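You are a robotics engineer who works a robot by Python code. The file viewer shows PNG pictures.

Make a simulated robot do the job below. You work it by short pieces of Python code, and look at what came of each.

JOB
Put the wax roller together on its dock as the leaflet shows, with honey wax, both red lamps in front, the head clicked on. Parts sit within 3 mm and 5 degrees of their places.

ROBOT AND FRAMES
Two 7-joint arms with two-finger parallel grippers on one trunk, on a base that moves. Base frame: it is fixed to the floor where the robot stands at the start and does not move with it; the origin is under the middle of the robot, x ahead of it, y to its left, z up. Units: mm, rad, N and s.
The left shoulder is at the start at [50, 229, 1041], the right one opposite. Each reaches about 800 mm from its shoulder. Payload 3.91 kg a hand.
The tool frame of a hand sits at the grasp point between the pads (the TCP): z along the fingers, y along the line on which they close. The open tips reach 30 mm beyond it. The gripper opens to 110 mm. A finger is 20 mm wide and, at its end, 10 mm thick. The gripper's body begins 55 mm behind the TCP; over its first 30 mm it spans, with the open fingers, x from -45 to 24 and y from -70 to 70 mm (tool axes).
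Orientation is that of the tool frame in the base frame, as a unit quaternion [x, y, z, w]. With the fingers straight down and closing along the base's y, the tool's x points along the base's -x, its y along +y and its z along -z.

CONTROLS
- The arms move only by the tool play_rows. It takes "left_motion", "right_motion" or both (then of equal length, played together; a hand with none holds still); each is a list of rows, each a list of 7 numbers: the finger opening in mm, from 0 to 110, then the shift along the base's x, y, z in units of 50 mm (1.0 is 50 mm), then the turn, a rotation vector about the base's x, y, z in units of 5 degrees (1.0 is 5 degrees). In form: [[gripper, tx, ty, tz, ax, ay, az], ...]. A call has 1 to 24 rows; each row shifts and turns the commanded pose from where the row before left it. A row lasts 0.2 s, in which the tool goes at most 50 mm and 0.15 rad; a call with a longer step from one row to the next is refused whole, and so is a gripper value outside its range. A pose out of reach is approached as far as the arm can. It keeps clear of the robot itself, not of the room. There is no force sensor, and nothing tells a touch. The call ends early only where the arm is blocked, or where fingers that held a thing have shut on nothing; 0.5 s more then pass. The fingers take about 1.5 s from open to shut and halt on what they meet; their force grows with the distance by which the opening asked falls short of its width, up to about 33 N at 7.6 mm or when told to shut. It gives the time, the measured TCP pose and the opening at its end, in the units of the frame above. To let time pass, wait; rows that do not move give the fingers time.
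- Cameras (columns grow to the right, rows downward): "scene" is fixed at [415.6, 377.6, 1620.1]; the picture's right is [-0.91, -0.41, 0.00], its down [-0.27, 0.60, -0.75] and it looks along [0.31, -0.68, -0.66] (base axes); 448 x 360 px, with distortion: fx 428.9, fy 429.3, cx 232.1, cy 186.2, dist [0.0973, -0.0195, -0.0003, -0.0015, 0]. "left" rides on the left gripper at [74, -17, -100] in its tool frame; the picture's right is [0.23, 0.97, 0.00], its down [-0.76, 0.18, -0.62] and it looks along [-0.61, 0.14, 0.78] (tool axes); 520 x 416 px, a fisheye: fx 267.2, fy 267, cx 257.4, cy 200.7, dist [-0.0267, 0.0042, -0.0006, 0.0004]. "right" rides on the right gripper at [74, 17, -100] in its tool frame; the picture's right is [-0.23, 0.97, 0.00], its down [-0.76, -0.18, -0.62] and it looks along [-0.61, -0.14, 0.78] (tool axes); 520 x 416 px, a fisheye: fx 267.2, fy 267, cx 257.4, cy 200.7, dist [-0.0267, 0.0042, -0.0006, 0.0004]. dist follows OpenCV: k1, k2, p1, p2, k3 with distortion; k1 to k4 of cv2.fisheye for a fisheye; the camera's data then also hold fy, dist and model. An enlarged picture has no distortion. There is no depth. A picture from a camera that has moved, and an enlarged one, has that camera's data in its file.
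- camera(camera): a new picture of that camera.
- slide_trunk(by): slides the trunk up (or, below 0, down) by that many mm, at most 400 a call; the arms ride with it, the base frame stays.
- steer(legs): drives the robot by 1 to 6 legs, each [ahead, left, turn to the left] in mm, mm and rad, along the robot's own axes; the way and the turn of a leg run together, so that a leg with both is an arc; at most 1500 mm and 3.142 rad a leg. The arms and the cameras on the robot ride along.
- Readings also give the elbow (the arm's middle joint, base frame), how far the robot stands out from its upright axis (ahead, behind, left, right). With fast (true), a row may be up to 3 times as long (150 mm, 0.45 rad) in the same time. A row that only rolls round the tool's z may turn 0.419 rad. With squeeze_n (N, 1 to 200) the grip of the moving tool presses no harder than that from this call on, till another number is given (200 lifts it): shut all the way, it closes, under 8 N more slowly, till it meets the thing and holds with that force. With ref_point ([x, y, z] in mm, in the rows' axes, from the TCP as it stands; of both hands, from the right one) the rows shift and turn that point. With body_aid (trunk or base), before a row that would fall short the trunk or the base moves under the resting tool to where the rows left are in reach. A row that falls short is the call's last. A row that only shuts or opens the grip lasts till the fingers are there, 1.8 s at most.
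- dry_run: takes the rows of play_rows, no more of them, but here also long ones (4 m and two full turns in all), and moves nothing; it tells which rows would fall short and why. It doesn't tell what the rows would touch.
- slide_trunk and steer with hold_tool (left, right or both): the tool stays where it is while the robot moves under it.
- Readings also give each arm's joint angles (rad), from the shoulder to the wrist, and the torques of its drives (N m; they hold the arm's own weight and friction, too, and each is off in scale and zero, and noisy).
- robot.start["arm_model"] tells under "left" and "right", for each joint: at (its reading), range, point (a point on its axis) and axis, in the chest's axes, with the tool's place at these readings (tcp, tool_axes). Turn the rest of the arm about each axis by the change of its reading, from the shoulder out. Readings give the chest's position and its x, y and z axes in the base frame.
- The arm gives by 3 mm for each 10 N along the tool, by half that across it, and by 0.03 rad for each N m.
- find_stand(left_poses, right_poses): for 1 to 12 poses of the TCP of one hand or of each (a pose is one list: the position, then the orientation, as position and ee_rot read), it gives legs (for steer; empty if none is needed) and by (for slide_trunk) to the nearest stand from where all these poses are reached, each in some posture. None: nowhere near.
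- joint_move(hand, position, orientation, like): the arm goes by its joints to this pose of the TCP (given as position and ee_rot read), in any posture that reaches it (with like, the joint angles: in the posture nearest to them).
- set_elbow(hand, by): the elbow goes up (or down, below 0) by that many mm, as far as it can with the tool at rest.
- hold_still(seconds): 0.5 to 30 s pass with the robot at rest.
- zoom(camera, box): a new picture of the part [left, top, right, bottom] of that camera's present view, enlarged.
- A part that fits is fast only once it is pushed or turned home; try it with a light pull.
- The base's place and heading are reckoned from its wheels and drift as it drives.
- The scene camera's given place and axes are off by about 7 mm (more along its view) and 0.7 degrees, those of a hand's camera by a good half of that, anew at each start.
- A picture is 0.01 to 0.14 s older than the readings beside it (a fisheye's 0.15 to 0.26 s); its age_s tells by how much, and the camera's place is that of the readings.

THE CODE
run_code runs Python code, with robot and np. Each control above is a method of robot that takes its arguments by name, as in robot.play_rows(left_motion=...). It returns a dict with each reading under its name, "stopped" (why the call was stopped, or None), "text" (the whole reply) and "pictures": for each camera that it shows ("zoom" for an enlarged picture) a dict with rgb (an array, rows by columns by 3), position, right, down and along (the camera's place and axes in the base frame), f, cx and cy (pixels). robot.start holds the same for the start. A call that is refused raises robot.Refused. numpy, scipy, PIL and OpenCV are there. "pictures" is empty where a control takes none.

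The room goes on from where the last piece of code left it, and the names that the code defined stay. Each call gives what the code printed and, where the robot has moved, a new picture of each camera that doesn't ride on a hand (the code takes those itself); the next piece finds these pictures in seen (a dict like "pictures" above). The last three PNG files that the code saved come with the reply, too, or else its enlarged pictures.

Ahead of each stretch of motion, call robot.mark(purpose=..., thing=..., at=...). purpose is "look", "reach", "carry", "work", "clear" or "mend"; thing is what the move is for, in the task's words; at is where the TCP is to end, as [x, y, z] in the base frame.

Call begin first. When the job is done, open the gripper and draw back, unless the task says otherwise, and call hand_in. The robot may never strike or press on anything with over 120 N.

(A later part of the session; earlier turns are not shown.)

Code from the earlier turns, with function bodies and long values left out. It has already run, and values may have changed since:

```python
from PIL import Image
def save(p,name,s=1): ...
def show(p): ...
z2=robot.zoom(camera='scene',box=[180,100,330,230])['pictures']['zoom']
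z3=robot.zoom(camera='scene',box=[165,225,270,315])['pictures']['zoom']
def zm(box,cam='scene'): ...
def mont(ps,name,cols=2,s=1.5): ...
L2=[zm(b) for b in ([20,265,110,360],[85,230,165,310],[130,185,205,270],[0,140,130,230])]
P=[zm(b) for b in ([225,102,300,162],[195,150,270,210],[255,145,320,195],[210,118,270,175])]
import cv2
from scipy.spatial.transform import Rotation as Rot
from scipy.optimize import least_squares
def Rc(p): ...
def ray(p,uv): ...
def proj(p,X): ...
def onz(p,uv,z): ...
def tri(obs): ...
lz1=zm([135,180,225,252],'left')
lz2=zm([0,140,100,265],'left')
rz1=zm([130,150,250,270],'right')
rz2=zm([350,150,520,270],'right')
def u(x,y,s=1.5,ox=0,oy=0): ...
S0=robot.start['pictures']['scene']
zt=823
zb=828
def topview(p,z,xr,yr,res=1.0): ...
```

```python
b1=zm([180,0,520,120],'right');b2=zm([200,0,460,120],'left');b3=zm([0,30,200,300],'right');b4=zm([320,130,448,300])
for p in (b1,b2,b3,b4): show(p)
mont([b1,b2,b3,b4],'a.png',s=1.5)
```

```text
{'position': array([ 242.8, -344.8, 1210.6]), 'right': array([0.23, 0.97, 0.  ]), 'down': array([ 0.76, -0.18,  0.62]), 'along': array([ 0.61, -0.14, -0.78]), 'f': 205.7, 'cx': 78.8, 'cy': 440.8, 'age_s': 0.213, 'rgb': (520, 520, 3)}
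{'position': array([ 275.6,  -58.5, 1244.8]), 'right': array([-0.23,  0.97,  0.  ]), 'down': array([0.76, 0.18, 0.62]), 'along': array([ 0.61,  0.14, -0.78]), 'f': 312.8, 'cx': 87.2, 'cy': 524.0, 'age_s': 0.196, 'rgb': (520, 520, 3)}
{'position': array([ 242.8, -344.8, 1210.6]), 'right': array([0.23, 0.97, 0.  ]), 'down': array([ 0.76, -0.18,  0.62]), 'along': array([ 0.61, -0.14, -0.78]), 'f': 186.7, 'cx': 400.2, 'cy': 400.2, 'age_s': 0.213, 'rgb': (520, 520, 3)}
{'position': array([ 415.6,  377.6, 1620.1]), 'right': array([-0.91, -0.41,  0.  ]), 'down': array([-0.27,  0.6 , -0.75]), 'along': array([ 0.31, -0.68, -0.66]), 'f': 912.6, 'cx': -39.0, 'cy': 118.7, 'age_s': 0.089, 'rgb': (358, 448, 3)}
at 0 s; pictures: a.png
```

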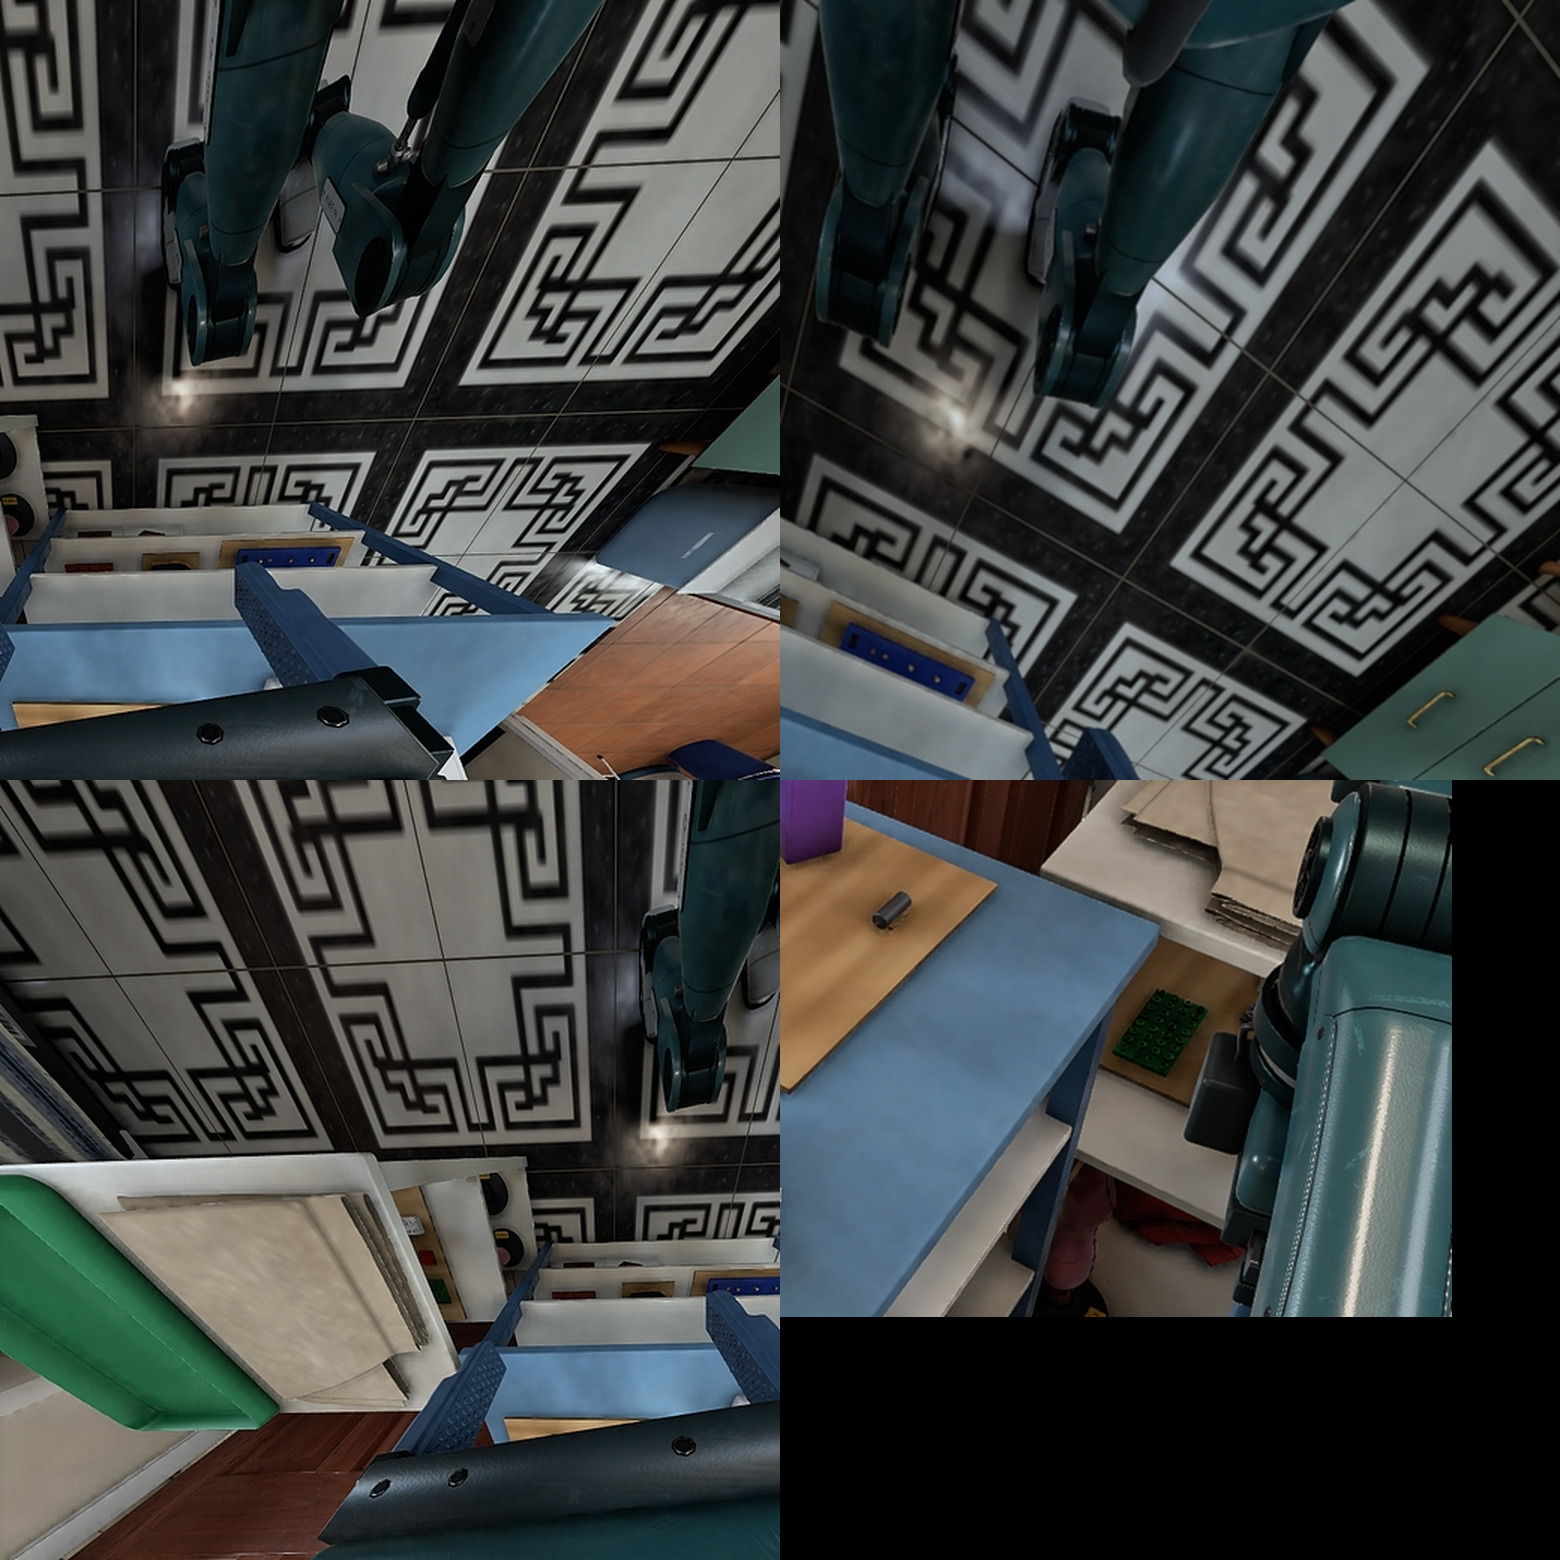

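```python
print('rknee',tri([(b1,u(220,362)),(b2,u(855,338,ox=780))]))
print('lknee',tri([(b1,u(385,308)),(b2,u(1072,400,ox=780))]))
print('shelf foot',onz(b3,[u(526,1159,oy=780)],0))
for z in (750,800,850,900): print('shelf top',z,onz(b3,[u(372,1156,oy=780),u(458,1365,oy=780)],z).ravel(),onz(b4,[u(1042,868,ox=780,oy=780),u(1280,962,ox=780,oy=780)],z).ravel())
print('table legs',onz(b1,[u(62,508),u(313,504)],0))
print('table edge',onz(b1,[u(15,632),u(612,624)],823))
AM=robot.start['arm_model']
def fk(hand,q):
    m=AM[hand];R=np.eye(3);t=np.zeros(3);pts=[]
    for i in range(7):
        a=np.array(m['axis'][i]);a/=np.linalg.norm(a);p=np.array(m['point'][i])
        pts.append(R@p+t)
        Ri=Rot.from_rotvec(a*(q[i]-m['at'][i])).as_matrix()
        t=t+R@(p-Ri@p);R=R@Ri
    return R@np.array(m['tcp'])+t,R@np.array(m['tool_axes']).T,np.array(pts)
def Rdown(phi):
    c,s=np.cos(np.radians(phi)),np.sin(np.radians(phi))
    x=np.array([c,s,0]);z=np.array([0,0,-1.]);return np.c_[x,np.cross(z,x),z]
def Rz(d): return Rot.from_euler('z',d,degrees=True).as_matrix()
def ik(hand,pos,R,chest,head,q0,w=0.5):
    Rb=Rz(head);pc=Rb.T@(np.array(pos,float)-chest);Rt=Rb.T@R
    lo,hi=np.array(AM[hand]['range']).T
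    q0=np.clip(q0,lo+1e-3,hi-1e-3)
    def f(q):
        p,Rr,_=fk(hand,q);return np.r_[p-pc,200*Rot.from_matrix(Rr@Rt.T).as_rotvec(),w*(q-q0)]
    r=least_squares(f,q0,bounds=(lo,hi));pts=fk(hand,r.x)[2]
    return r.x,np.linalg.norm(r.fun[:6]),Rb@pts[3]+chest
def quat(R): return Rot.from_matrix(R).as_quat().tolist()
poses=[([773,-610,950],138),([773,-610,1050],138),([691,-142,1030],-11.5),([691,-142,970],-11.5),([769,-388,940],15),([691,-142,1120],-11.5),([850,-460,860],39),([691,-142,1040],78.5),([667,-545,860],85)]
print(robot.find_stand(right_poses=[list(p)+quat(Rdown(a)) for p,a in poses]))
for chest,head in (([200,-160,1141],15),([220,-170,1141],20),([230,-180,1191],20),([240,-180,1041],10)):
    q=np.array(robot.start['right_joint angles']);print(chest,head)
    for p,a in poses:
        q,e,el=ik('right',p,Rdown(a),np.array(chest,float),head,q);print(p,a,q,round(e,1),el)
```

```text
rknee (array([ 214.44, -144.71,  419.58]), array([4.07, 4.07]))
lknee (array([205.73, 165.63, 364.86]), array([2.09, 2.09]))
shelf foot [[ 190.8  -591.79    0.  ]]
shelf top 750 [ 175.55 -630.05  750.    496.91 -698.4   750.  ] [ 574.79 -781.48  750.    330.81 -731.16  750.  ]
shelf top 800 [ 182.85 -599.09  800.    469.32 -660.02  800.  ] [ 565.65 -714.87  800.    335.68 -667.45  800.  ]
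shelf top 850 [ 190.15 -568.12  850.    441.74 -621.63  850.  ] [ 556.5  -648.27  850.    340.55 -603.73  850.  ]
shelf top 900 [ 197.45 -537.15  900.    414.15 -583.25  900.  ] [ 547.35 -581.66  900.    345.42 -540.02  900.  ]
table legs [[ 450.92 -600.93    0.  ]
 [ 640.92  275.76    0.  ]]
table edge [[ 454.4  -552.34  823.  ]
 [ 639.4   306.13  823.  ]]
{'stopped': None, 'text': 'legs: [[225.0, -150.0, 0.0], [0.0, 0.0, 0.524]]\nby: 100.0', 'legs': [[225.0, -150.0, 0.0], [0.0, 0.0, 0.524]], 'by': 100.0, 'pictures': {}}
[200, -160, 1141] 15
[773, -610, 950] 138 [-0.78  2.    0.34  1.21 -1.1   1.26 -2.35] 0.0 [ 484.33 -609.75 1224.23]
[773, -610, 1050] 138 [-0.58  2.05  0.35  1.15 -1.09  1.49 -2.37] 0.0 [ 472.77 -604.77 1256.15]
[691, -142, 1030] -11.5 [-1.15  2.57  1.27  1.7  -1.24  1.4   1.51] 19.1 [ 588.05 -451.36 1245.48]
[691, -142, 970] -11.5 [-1.15  2.57  1.1   1.76 -1.27  1.2   1.52] 26.7 [ 588.93 -452.24 1242.35]
[769, -388, 940] 15 [-1.15  2.15  0.94  1.56 -1.34  1.3   0.46] 0.0 [ 538.45 -566.12 1204.55]
[691, -142, 1120] -11.5 [-1.15  2.57  1.52  1.6  -1.22  1.66  1.51] 22.6 [ 586.35 -451.05 1250.18]
[850, -460, 860] 39 [-1.15  2.57  0.12  1.09 -0.44  0.86 -0.62] 12.6 [ 589.09 -465.5  1229.21]
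[691, -142, 1040] 78.5 [-1.15  2.57  1.3   1.69 -1.23  1.43 -0.06] 18.7 [ 587.88 -451.27 1246.  ]
[667, -545, 860] 85 [-1.15  1.56  0.86  1.8  -1.64  1.29 -0.99] 0.0 [ 403.8  -663.53 1134.17]
[220, -170, 1141] 20
[773, -610, 950] 138 [-0.29  1.64  0.2   1.41 -1.49  1.5  -2.21] 0.0 [ 475.63 -649.35 1161.  ]
[773, -610, 1050] 138 [-0.17  1.76  0.26  1.35 -1.41  1.7  -2.23] 0.0 [ 476.93 -643.34 1199.34]
[691, -142, 1030] -11.5 [-1.05  2.57  1.15  1.76 -1.16  1.38  1.6 ] 0.0 [ 621.93 -430.84 1267.63]
[691, -142, 970] -11.5 [-1.15  2.57  1.09  1.79 -1.27  1.27  1.64] 1.3 [ 632.95 -427.25 1242.27]
[769, -388, 940] 15 [-1.12  1.95  0.97  1.74 -1.44  1.37  0.57] 0.0 [ 555.59 -591.98 1187.34]
[691, -142, 1120] -11.5 [-1.02  2.57  1.36  1.64 -1.11  1.65  1.58] 0.0 [ 616.34 -431.69 1278.8 ]
[850, -460, 860] 39 [-1.15  2.22  0.48  1.23 -1.    1.   -0.33] 0.0 [ 601.85 -531.5  1204.05]
[691, -142, 1040] 78.5 [-1.04  2.57  1.16  1.75 -1.15  1.41  0.02] 0.0 [ 620.23 -431.37 1271.03]
[667, -545, 860] 85 [-1.15  1.32  0.94  1.94 -1.75  1.4  -0.97] 0.0 [ 399.87 -671.73 1104.68]
[230, -180, 1191] 20
[773, -610, 950] 138 [-0.37  1.59  0.19  1.46 -1.54  1.39 -2.16] 0.0 [ 481.46 -661.95 1192.17]
[773, -610, 1050] 138 [-0.2   1.58  0.35  1.47 -1.58  1.72 -2.16] 0.0 [ 480.22 -662.46 1195.91]
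[691, -142, 1030] -11.5 [-1.15  2.57  1.14  1.82 -1.27  1.29  1.68] 5.1 [ 642.71 -436.99 1293.08]
[691, -142, 970] -11.5 [-1.15  2.57  0.96  1.87 -1.33  1.06  1.69] 19.9 [ 643.56 -438.25 1289.9 ]
[769, -388, 940] 15 [-1.11  2.01  0.79  1.77 -1.45  1.18  0.62] 0.0 [ 576.47 -590.26 1241.63]
[691, -142, 1120] -11.5 [-1.11  2.57  1.35  1.73 -1.19  1.55  1.65] 0.0 [ 636.95 -437.88 1307.59]
[850, -460, 860] 39 [-1.15  2.51  0.    1.27 -0.39  0.67 -0.61] 5.6 [ 640.62 -467.81 1274.89]
[691, -142, 1040] 78.5 [-1.15  2.57  1.17  1.81 -1.26  1.33  0.1 ] 3.5 [ 642.55 -436.84 1293.63]
[667, -545, 860] 85 [-1.15  1.36  0.75  1.93 -1.81  1.22 -0.91] 0.0 [ 420.17 -679.88 1156.25]
[240, -180, 1041] 10
[773, -610, 950] 138 [-0.56  2.09  0.38  1.34 -1.09  1.45 -2.25] 0.0 [ 475.07 -640.09 1167.44]
[773, -610, 1050] 138 [-0.49  2.21  0.44  1.17 -1.01  1.66 -2.32] 0.0 [ 474.97 -619.42 1201.14]
[691, -142, 1030] -11.5 [-1.14  2.57  1.57  1.75 -1.19  1.53  1.58] 57.2 [ 598.21 -503.82 1153.14]
[691, -142, 970] -11.5 [-1.15  2.57  1.42  1.81 -1.22  1.39  1.59] 52.5 [ 600.19 -503.65 1148.42]
[769, -388, 940] 15 [-1.15  2.21  1.27  1.62 -1.32  1.6   0.57] 0.0 [ 553.54 -597.43 1117.4 ]
[691, -142, 1120] -11.5 [-0.96  2.57  1.57  1.65 -1.04  1.6   1.52] 73.1 [ 574.53 -507.99 1195.46]
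[850, -460, 860] 39 [-1.15  2.36  0.84  1.21 -1.13  1.3  -0.25] 0.0 [ 577.5  -564.53 1122.38]
[691, -142, 1040] 78.5 [-1.12  2.57  1.57  1.74 -1.17  1.54  0.  ] 58.6 [ 595.79 -504.25 1158.4 ]
[667, -545, 860] 85 [-1.15  1.59  1.18  1.98 -1.55  1.59 -0.89] 0.0 [ 407.82 -697.29 1043.91]
at 0 s; pictures: scene
```

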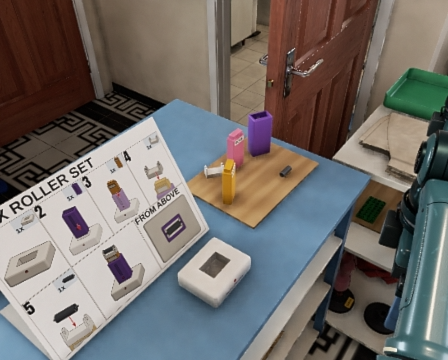

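```python
def ikm(hand,pos,R,chest,head,q0):
    Rb=Rz(head);pc=Rb.T@(np.array(pos,float)-chest);Rt=Rb.T@R
    lo,hi=np.array(AM[hand]['range']).T
    q0=np.clip(q0,lo+1e-3,hi-1e-3)
    def f(q):
        p,Rr,_=fk(hand,q);return np.r_[p-pc,200*Rot.from_matrix(Rr@Rt.T).as_rotvec(),0.1*(q-q0),3*np.exp(-np.minimum(q-lo,hi-q)/0.25)]
    r=least_squares(f,q0,bounds=(lo,hi));pts=fk(hand,r.x)[2]
    return r.x,np.linalg.norm(r.fun[:6]),Rb@pts[3]+chest,np.minimum(r.x-lo,hi-r.x).min()
for chest,head in (([225,-150,1141],30),([235,-150,1141],35),([235,-170,1161],35),([240,-150,1161],40)):
    q=np.array(robot.start['right_joint angles']);print(chest,head)
    for p,a in poses:
        q,e,el,m=ikm('right',p,Rdown(a),np.array(chest,float),head,q);print(p,a,q,round(e,1),el,round(m,2))
def Rtilt(az,tilt):
    # tool leaning so that its fingers point towards azimuth az, camera underneath
    R=Rdown(az+180);return R@Rot.from_euler('y',-tilt,degrees=True).as_matrix()
for az in (-15,-25,-35):
  for tilt in (25,40):
    R=Rtilt(az,tilt);d=np.array([np.cos(np.radians(az)),np.sin(np.radians(az)),0])
    cam=np.array([691,-142,1100])-290*d;tcp=cam-R@np.array([74,-17,-100])
    q,e,el,m=ikm('left',tcp,R,np.array([235,-150,1141.]),33,np.array(robot.start['left_joint angles']))
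    print(az,tilt,R[:,2],cam,tcp,tcp-190*R[:,2],q,round(e,1),el,round(m,2))
```

```text
[225, -150, 1141] 30
[773, -610, 950] 138 [-0.83  1.22  1.14  1.44 -1.84  1.81 -2.34] 0.0 [ 479.46 -611.   1074.74] 0.2
[773, -610, 1050] 138 [-1.06  1.35  1.54  1.39 -1.78  2.01 -2.34] 0.4 [ 498.66 -610.48 1116.34] 0.0
[691, -142, 1030] -11.5 [-0.81  2.3   0.89  1.99 -1.15  1.33  1.65] 0.0 [ 637.03 -431.07 1283.3 ] 0.26
[691, -142, 970] -11.5 [-0.88  2.34  0.78  2.02 -1.24  1.16  1.68] 0.0 [ 647.59 -417.15 1273.56] 0.23
[769, -388, 940] 15 [-0.52  1.49  0.54  1.88 -1.63  1.61  0.53] 0.0 [ 544.43 -587.78 1120.27] 0.4
[691, -142, 1120] -11.5 [-0.72  2.31  1.04  1.87 -1.01  1.56  1.6 ] 0.0 [ 624.28 -435.18 1301.22] 0.26
[850, -460, 860] 39 [-0.74  1.94  0.07  1.38 -1.1   0.97 -0.34] 0.0 [ 605.35 -528.43 1210.92] 0.42
[691, -142, 1040] 78.5 [-0.79  2.3   0.91  1.98 -1.13  1.36  0.07] 0.0 [ 635.47 -432.4  1285.05] 0.27
[667, -545, 860] 85 [-0.86  0.82  1.03  1.97 -2.    1.75 -1.23] 0.0 [ 375.42 -601.68 1003.33] 0.25
[235, -150, 1141] 35
[773, -610, 950] 138 [-0.93  1.07  1.33  1.5  -1.9   1.87 -2.38] 0.1 [ 484.06 -598.09 1057.48] 0.14
[773, -610, 1050] 138 [-1.15  1.17  1.68  1.47 -1.8   2.01 -2.36] 9.6 [ 498.52 -603.21 1101.5 ] 0.0
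[691, -142, 1030] -11.5 [-0.68  2.18  0.79  2.1  -1.16  1.35  1.71] 0.0 [ 655.38 -434.72 1279.29] 0.38
[691, -142, 970] -11.5 [-0.77  2.22  0.67  2.13 -1.28  1.17  1.75] 0.0 [ 666.15 -420.09 1271.88] 0.35
[769, -388, 940] 15 [-0.78  1.27  0.91  1.97 -1.72  1.75  0.51] 0.0 [ 543.99 -580.79 1078.64] 0.25
[691, -142, 1120] -11.5 [-0.56  2.21  0.91  1.97 -0.99  1.56  1.66] 0.0 [ 639.55 -438.24 1301.71] 0.35
[850, -460, 860] 39 [-0.53  1.36  0.46  1.48 -1.75  1.47 -0.25] 0.0 [ 570.69 -566.54 1082.48] 0.53
[691, -142, 1040] 78.5 [-0.67  2.18  0.8   2.09 -1.14  1.37  0.14] 0.0 [ 653.71 -436.   1281.1 ] 0.38
[667, -545, 860] 85 [-0.92  0.65  1.16  2.   -2.03  1.8  -1.31] 0.0 [ 374.09 -578.96  991.12] 0.21
[235, -170, 1161] 35
[773, -610, 950] 138 [-0.89  1.05  1.24  1.56 -1.9   1.83 -2.32] 0.0 [ 480.88 -616.29 1068.87] 0.18
[773, -610, 1050] 138 [-1.12  1.17  1.6   1.53 -1.78  2.01 -2.29] 0.3 [ 498.9  -622.36 1116.41] 0.0
[691, -142, 1030] -11.5 [-0.77  2.25  0.8   2.07 -1.19  1.28  1.75] 0.0 [ 665.96 -431.03 1299.42] 0.31
[691, -142, 970] -11.5 [-0.86  2.3   0.69  2.09 -1.3   1.1   1.79] 0.0 [ 676.89 -412.57 1290.67] 0.27
[769, -388, 940] 15 [-0.71  1.31  0.76  1.98 -1.74  1.68  0.57] 0.0 [ 553.83 -595.95 1100.1 ] 0.33
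[691, -142, 1120] -11.5 [-0.67  2.25  0.96  1.97 -1.03  1.52  1.7 ] 0.0 [ 652.31 -440.23 1316.15] 0.32
[850, -460, 860] 39 [-0.46  1.42  0.26  1.49 -1.69  1.36 -0.19] 0.0 [ 582.58 -581.19 1114.95] 0.65
[691, -142, 1040] 78.5 [-0.76  2.25  0.82  2.07 -1.17  1.31  0.17] 0.0 [ 664.31 -433.01 1301.01] 0.32
[667, -545, 860] 85 [-0.89  0.64  1.07  2.03 -2.07  1.76 -1.26] 0.0 [ 374.18 -593.86 1002.27] 0.24
[240, -150, 1161] 40
[773, -610, 950] 138 [-0.95  0.92  1.4   1.52 -1.97  1.87 -2.45] 0.1 [ 485.14 -580.27 1058.16] 0.13
[773, -610, 1050] 138 [-1.15  1.02  1.71  1.5  -1.85  2.01 -2.41] 8.5 [ 498.59 -589.77 1104.02] 0.0
[691, -142, 1030] -11.5 [-0.57  2.07  0.62  2.2  -1.23  1.33  1.77] 0.0 [ 672.44 -435.03 1285.18] 0.31
[691, -142, 970] -11.5 [-0.68  2.11  0.51  2.23 -1.37  1.14  1.82] 0.0 [ 683.94 -417.5  1280.46] 0.29
[769, -388, 940] 15 [-0.86  1.08  1.02  2.02 -1.81  1.79  0.46] 0.0 [ 536.33 -568.37 1068.59] 0.21
[691, -142, 1120] -11.5 [-0.39  2.11  0.7   2.09 -1.02  1.52  1.7 ] 0.0 [ 652.62 -440.29 1313.63] 0.42
[850, -460, 860] 39 [-0.66  1.14  0.72  1.52 -1.91  1.57 -0.31] 0.0 [ 563.75 -551.72 1058.1 ] 0.44
[691, -142, 1040] 78.5 [-0.55  2.07  0.64  2.2  -1.21  1.35  0.19] 0.0 [ 670.51 -436.49 1287.31] 0.32
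[667, -545, 860] 85 [-0.92  0.49  1.23  1.99 -2.1   1.79 -1.41] 0.0 [ 371.58 -549.68  994.13] 0.22
-15 25 [ 0.41 -0.11 -0.91] [ 410.88  -66.94 1100.  ] [ 520.88  -78.82 1040.64] [ 443.32  -58.04 1212.84] [ 2.01  0.1  -1.6   2.15 -1.62  1.2  -1.85] 0.0 [ 382.98  230.51 1272.4 ] 0.36
-15 40 [ 0.62 -0.17 -0.77] [ 410.88  -66.94 1100.  ] [ 532.13  -81.83 1070.96] [ 414.16  -50.22 1216.51] [ 2.04  0.14 -1.58  2.26 -1.88  1.16 -1.68] 0.0 [ 370.35  240.09 1281.55] 0.26
-25 25 [ 0.38 -0.18 -0.91] [ 428.17  -19.44 1100.  ] [ 534.44  -50.24 1040.64] [ 461.67  -16.3  1212.84] [ 1.94  0.22 -1.61  2.14 -1.6   1.15 -2.17] 0.0 [ 365.52  265.97 1252.02] 0.38
-25 40 [ 0.58 -0.27 -0.77] [ 428.17  -19.44 1100.  ] [ 544.99  -55.16 1070.96] [ 434.3    -3.54 1216.51] [ 1.93  0.3  -1.57  2.24 -1.85  1.06 -2.03] 0.0 [ 350.31  283.56 1247.57] 0.27
-35 25 [ 0.35 -0.24 -0.91] [ 453.45   24.34 1100.  ] [ 552.75  -24.45 1040.64] [ 486.98   21.61 1212.84] [ 1.85  0.31 -1.57  2.07 -1.55  1.16 -2.52] 0.0 [ 353.78  291.11 1222.7 ] 0.44
-35 40 [ 0.53 -0.37 -0.77] [ 453.45   24.34 1100.  ] [ 562.29  -31.12 1070.96] [ 462.24   38.93 1216.51] [ 1.96  0.4  -1.65  2.17 -1.68  0.87 -2.41] 0.0 [ 324.1   303.99 1250.01] 0.34
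at 0 s; pictures: none, as the robot has not moved
```

```python
robot.mark(purpose='reach',thing='purple heater (drive up to the table)',at=[684,-309,1110])
r=robot.steer(legs=[[188,-211,0.524]])
print(r['text'])
def cam(c):
    r=robot.camera(camera=c);p=r['pictures'][c];p['rd']={k:v for k,v in r.items() if k not in('pictures',)};p['cam']=c;return p
c1=cam('right');c2=cam('left');print(c1['rd']);
mont([c1,c2],'a.png')
```

```text
clock: 2.7
left_position: [558.7, -16.5, 1144.0]
left_ee_rot: [-0.255, 0.967, 0.001, 0.0]
left_opening: 110.1
left_joint angles: [2.079, 0.052, -1.208, 1.368, -1.103, 2.011, -1.625]
left_joint torques: [12.13, 2.7, 4.73, -2.05, -0.02, 0.04, 0.0]
left_elbow: [396.5, 198.3, 1197.7]
right_position: [686.8, -314.9, 1110.5]
right_ee_rot: [-0.255, 0.967, 0.001, 0.0]
right_opening: 109.9
right_joint angles: [-0.014, 2.058, 0.574, 1.873, -0.909, 1.885, -2.583]
right_joint torques: [4.88, 7.86, 4.38, -2.25, -0.08, -0.01, -0.02]
right_elbow: [536.0, -553.5, 1196.6]
trunk travel left (down, up): [-261.0, 242.0]
robot x, y, heading: [233.7, -154.6, 0.518]
stands out: [397.0, 295.0, 295.0, 571.0]
chest position: [234.2, -154.7, 1041.7]
chest axes: [[0.8704, 0.4923, -0.0002], [-0.4923, 0.8704, 0.0001], [0.0002, 0.0001, 1.0]]
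{'stopped': None, 'text': 'taken', 'taken': ''}
at 3 s; pictures: scene, a.png
```

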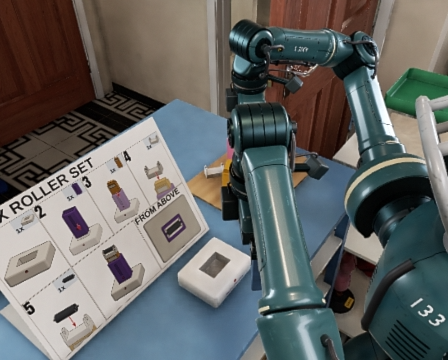

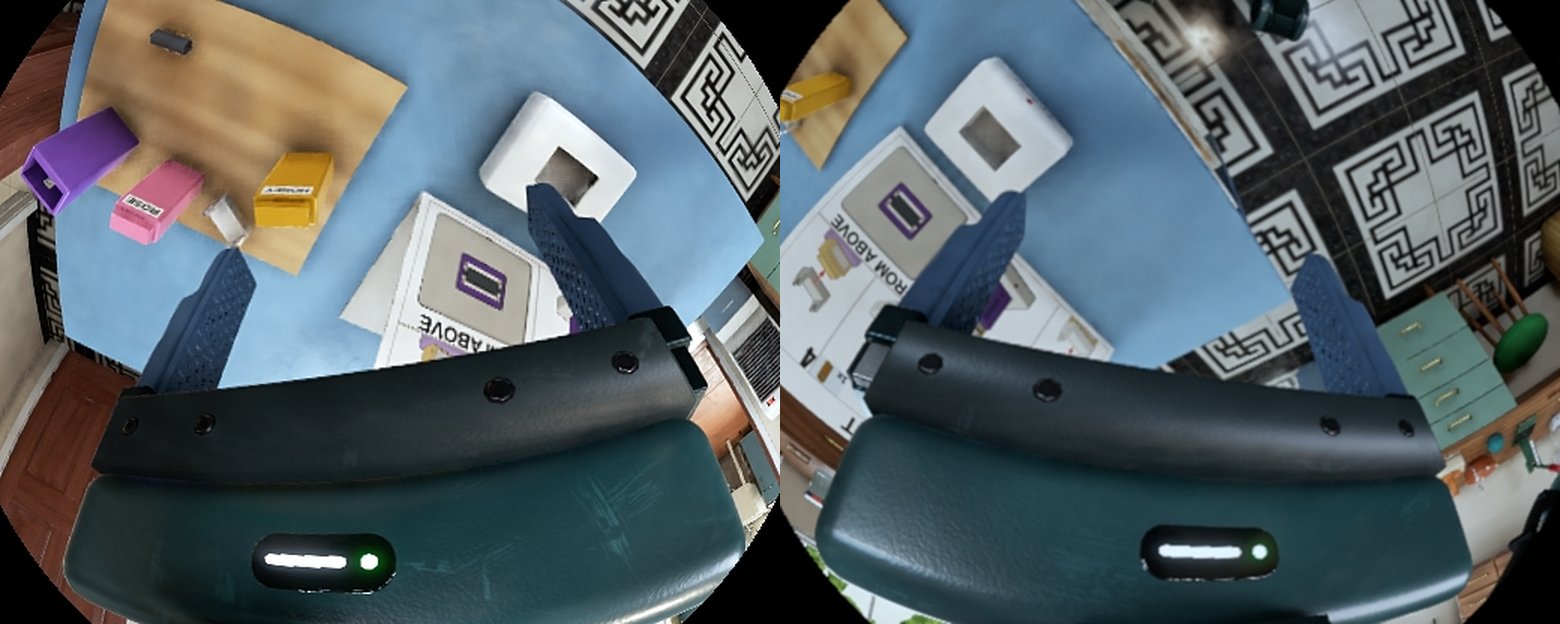

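```python
DB={}
STOP=1
last=r
RD={0:robot.start,1:r}
def zat(camn,base,X,rad,name):
    X=np.array(X,float);c=proj(base,X)[0];d=np.linalg.norm(X-base['position']);h=base['f']*rad/d
    H,W=base['rgb'].shape[:2]
    hx=h*(1.25 if camn=='scene' else 1)
    box=[max(0,c[0]-hx),max(0,c[1]-h),min(W,c[0]+hx),min(H,c[1]+h)]
    p=robot.zoom(camera=camn,box=[int(round(b)) for b in box])['pictures']['zoom']
    p['cam']=camn;p['stop']=STOP;DB[name]=p;return p
for n,p in (('s_dock',z3),('s_board',z2),('s_heat',P[0]),('s_honey',P[1]),('s_roll',P[2]),('s_rose',P[3]),('s_leaf',L2[2])):
    p['cam']='scene';p['stop']=0;DB[n]=p
A=[zat('right',c1,[773,-610,920],60,'r1_heat'),zat('right',c1,[769,-388,900],50,'r1_honey'),zat('right',c1,[850,-460,840],45,'r1_head'),zat('right',c1,[667,-545,838],40,'r1_roll')]
mont(A,'a.png')
B=[zat('right',c1,[691,-142,865],55,'r1_dock'),zat('left',c2,[691,-142,865],75,'l1_dock'),zat('right',c1,[812,-530,910],55,'r1_rose'),zat('right',c1,[825,-190,890],50,'r1_leaf')]
mont(B,'b.png')
for k,p in DB.items(): print(k,p['f'],p['cx'],p['cy'],p['position'],p['along'])
```

```text
s_dock 1728.7 282.4 -155.9 [ 415.6  377.6 1620.1] [ 0.31 -0.68 -0.66]
s_board 1187.4 160.9 237.3 [ 415.6  377.6 1620.1] [ 0.31 -0.68 -0.66]
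s_heat 2566.7 42.5 501.9 [ 415.6  377.6 1620.1] [ 0.31 -0.68 -0.66]
s_honey 2563.9 221.2 216.0 [ 415.6  377.6 1620.1] [ 0.31 -0.68 -0.66]
s_roll 2968.6 -158.5 290.8 [ 415.6  377.6 1620.1] [ 0.31 -0.68 -0.66]
s_rose 2706.3 173.9 428.9 [ 415.6  377.6 1620.1] [ 0.31 -0.68 -0.66]
s_leaf 1817.3 495.9 5.1 [ 415.6  377.6 1620.1] [ 0.31 -0.68 -0.66]
r1_heat 596.2 1000.7 571.4 [ 615.3 -335.6 1210.6] [ 0.6   0.18 -0.78]
r1_honey 1502.9 715.3 696.3 [ 615.3 -335.6 1210.6] [ 0.6   0.18 -0.78]
r1_head 1939.8 1159.2 665.2 [ 615.3 -335.6 1210.6] [ 0.6   0.18 -0.78]
r1_roll 1120.3 1144.9 1243.3 [ 615.3 -335.6 1210.6] [ 0.6   0.18 -0.78]
r1_dock 1329.3 -396.8 725.0 [ 615.3 -335.6 1210.6] [ 0.6   0.18 -0.78]
l1_dock 910.1 778.2 736.6 [ 502.5  -69.9 1244.6] [ 0.46  0.42 -0.78]
r1_rose 1028.0 1086.3 554.0 [ 615.3 -335.6 1210.6] [ 0.6   0.18 -0.78]
r1_leaf 1939.8 -140.8 311.3 [ 615.3 -335.6 1210.6] [ 0.6   0.18 -0.78]
at 3 s; pictures: a.png, b.png
```

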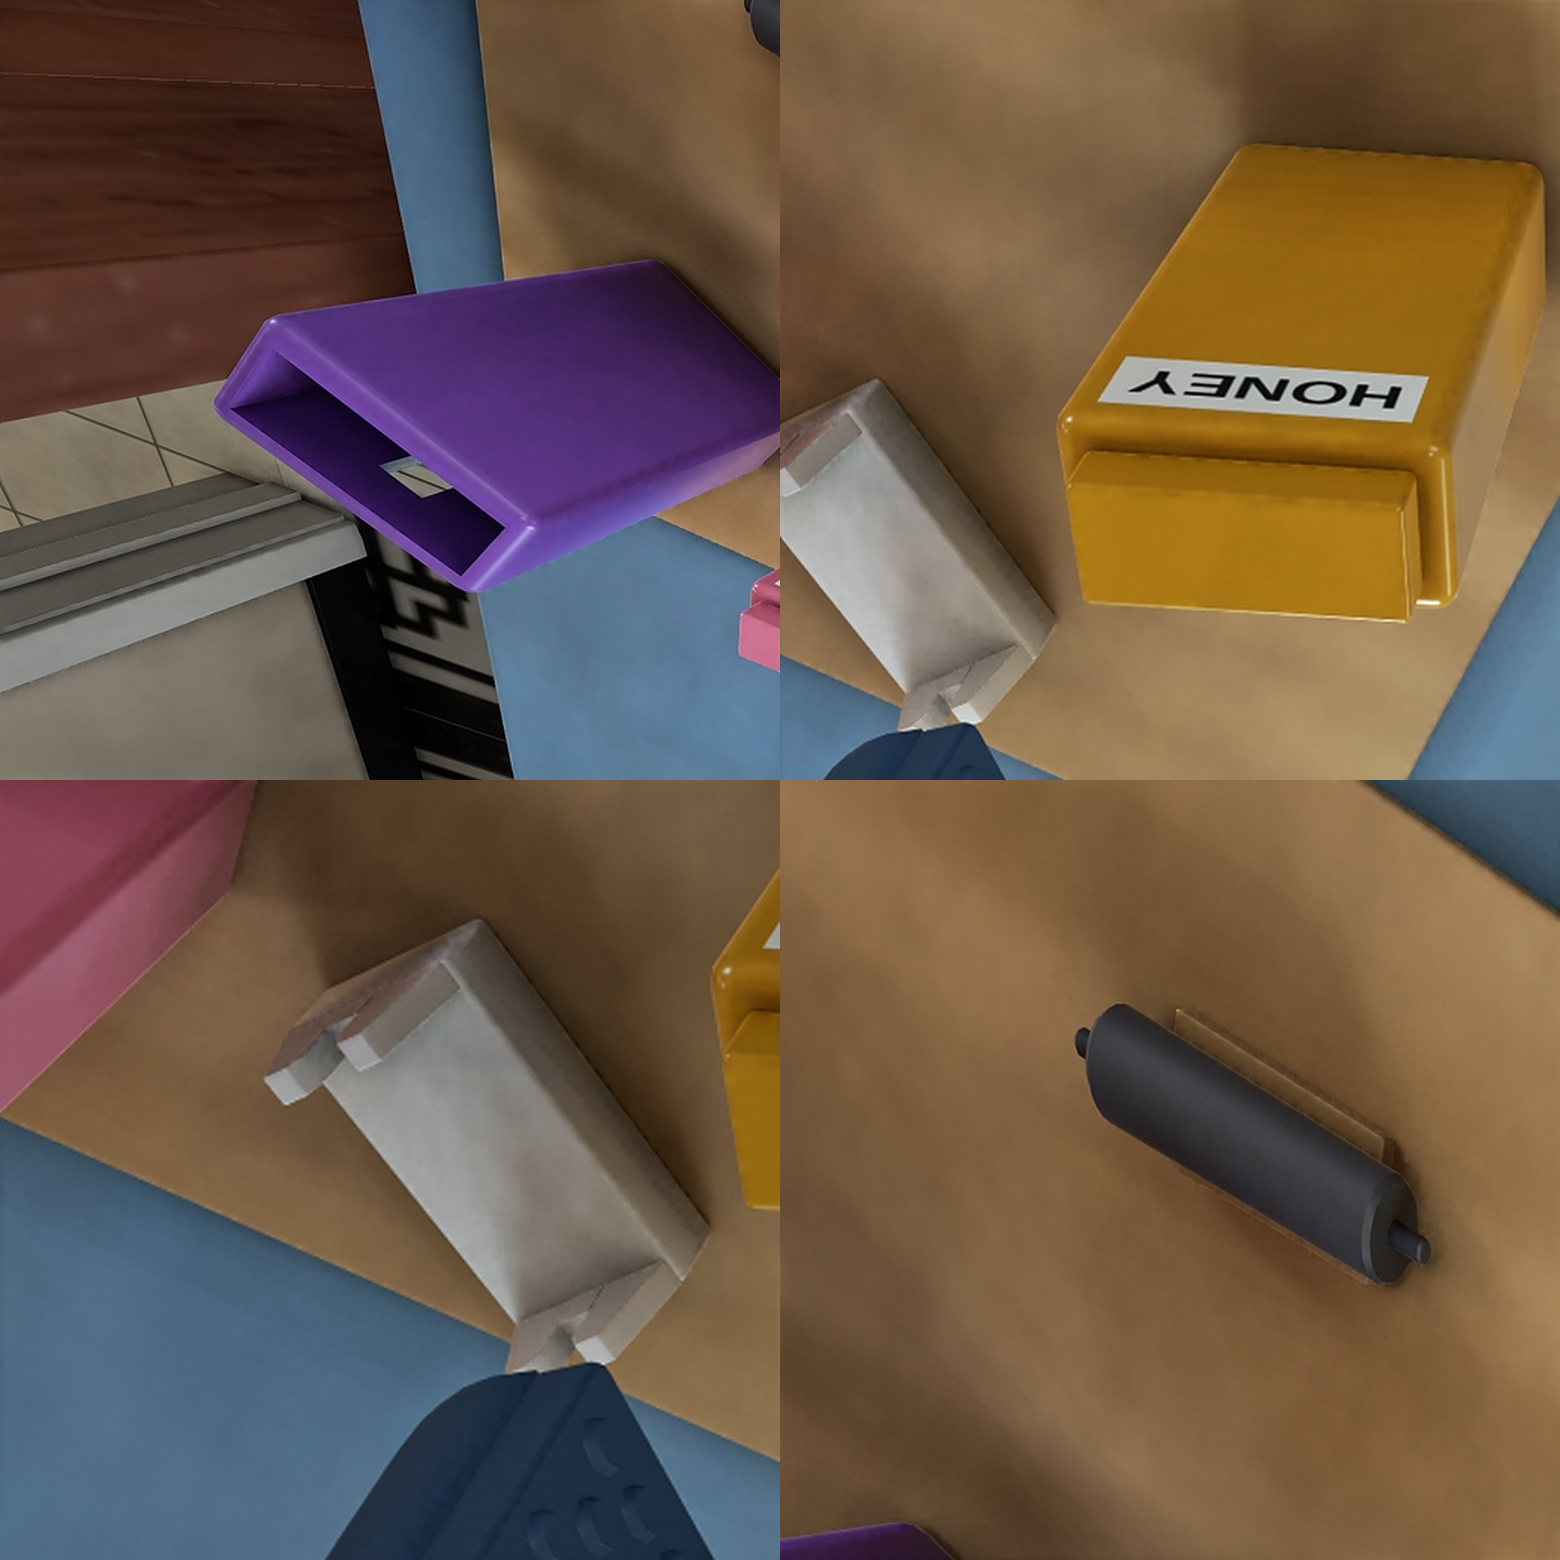

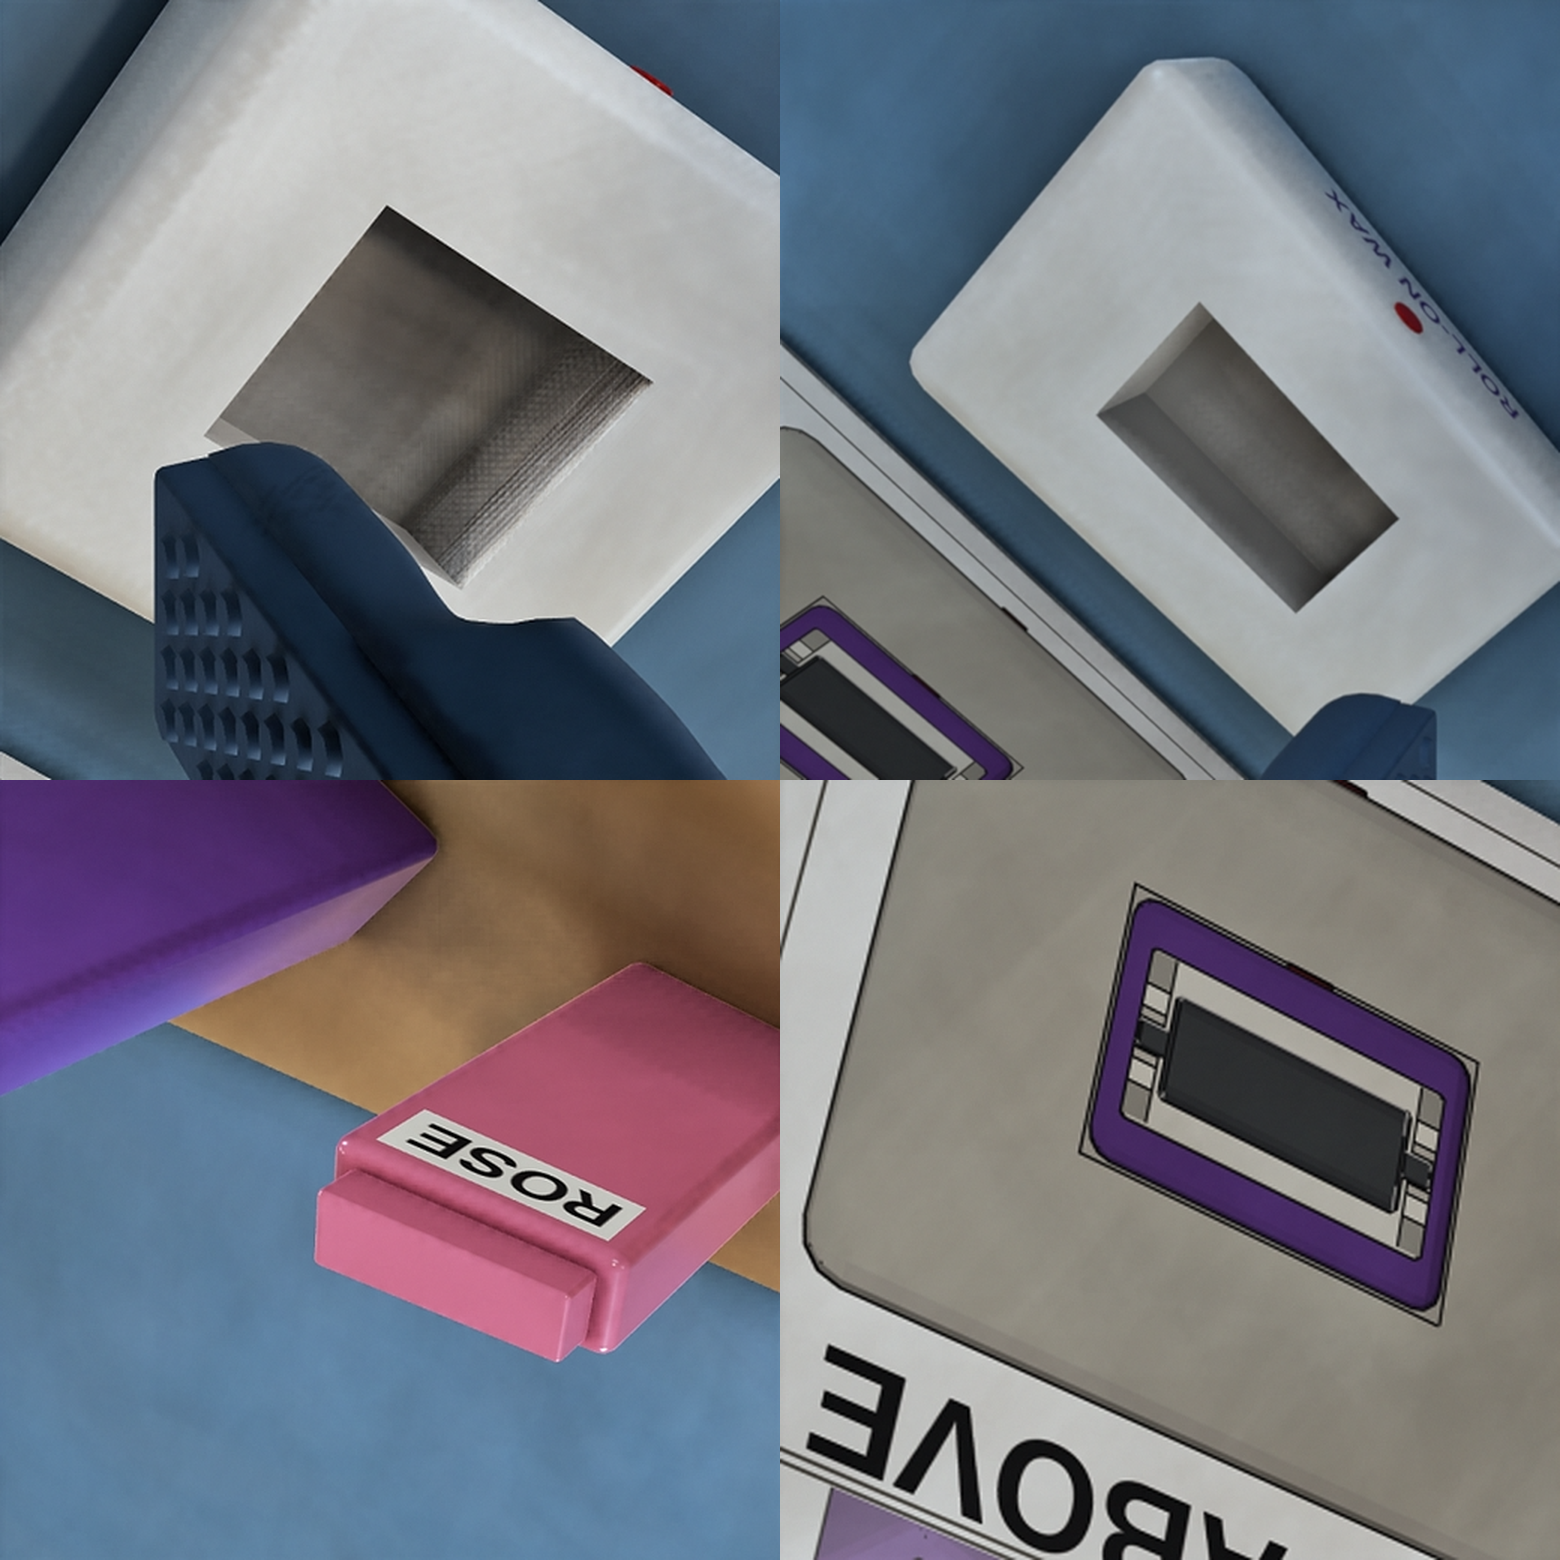

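```python
def pose(r,h='right'):
    return np.array(r[h+'_position'],float),Rot.from_quat(r[h+'_ee_rot']).as_matrix()
p,R=pose(last)
F=[zat('right',c1,p+R@np.array([0,s*55,20]),22,'r1_f%d'%s) for s in (-1,1)]
F+=[zat('right',c1,[670,-320,828],35,'r1_bc1'),zat('right',c1,[905,-375,828],40,'r1_bc2')]
mont(F,'a.png')
print(repr(last['right_ee_rot']),repr(last['right_position']), ['%.5f'%x for x in c1['right']])
robot.mark(purpose='reach',thing='purple heater (raise the trunk for reach)',at=p.tolist())
r=robot.slide_trunk(by=120,hold_tool='both');print(r['text']);last=r;STOP=2;RD[2]=r
```

```text
[-0.255, 0.967, 0.001, 0.0] [686.8, -314.9, 1110.5] ['-0.28270', '0.95920', '-0.00010']
clock: 5.1
left_position: [558.6, -16.8, 1143.7]
left_ee_rot: [-0.255, 0.967, 0.001, 0.0]
left_opening: 110.1
left_joint angles: [1.868, 0.133, -1.33, 1.676, -1.239, 1.806, -1.522]
left_joint torques: [13.03, 2.03, 5.68, -2.06, 0.07, 0.09, 0.0]
left_elbow: [409.9, 235.0, 1256.2]
right_position: [686.4, -315.4, 1108.8]
right_ee_rot: [-0.255, 0.967, 0.001, 0.0]
right_opening: 109.9
right_joint angles: [-0.047, 1.81, 0.412, 2.143, -1.169, 1.735, -2.48]
right_joint torques: [4.97, 9.18, 5.18, -1.46, 0.06, 0.13, -0.03]
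right_elbow: [555.9, -583.2, 1240.2]
trunk travel left (down, up): [-381.0, 122.0]
robot x, y, heading: [234.0, -154.7, 0.518]
stands out: [411.0, 295.0, 305.0, 598.0]
chest position: [233.9, -155.9, 1161.7]
chest axes: [[0.8703, 0.4925, 0.0001], [-0.4925, 0.8703, 0.0], [-0.0001, 0.0, 1.0]]
at 5 s; pictures: scene, a.png
```

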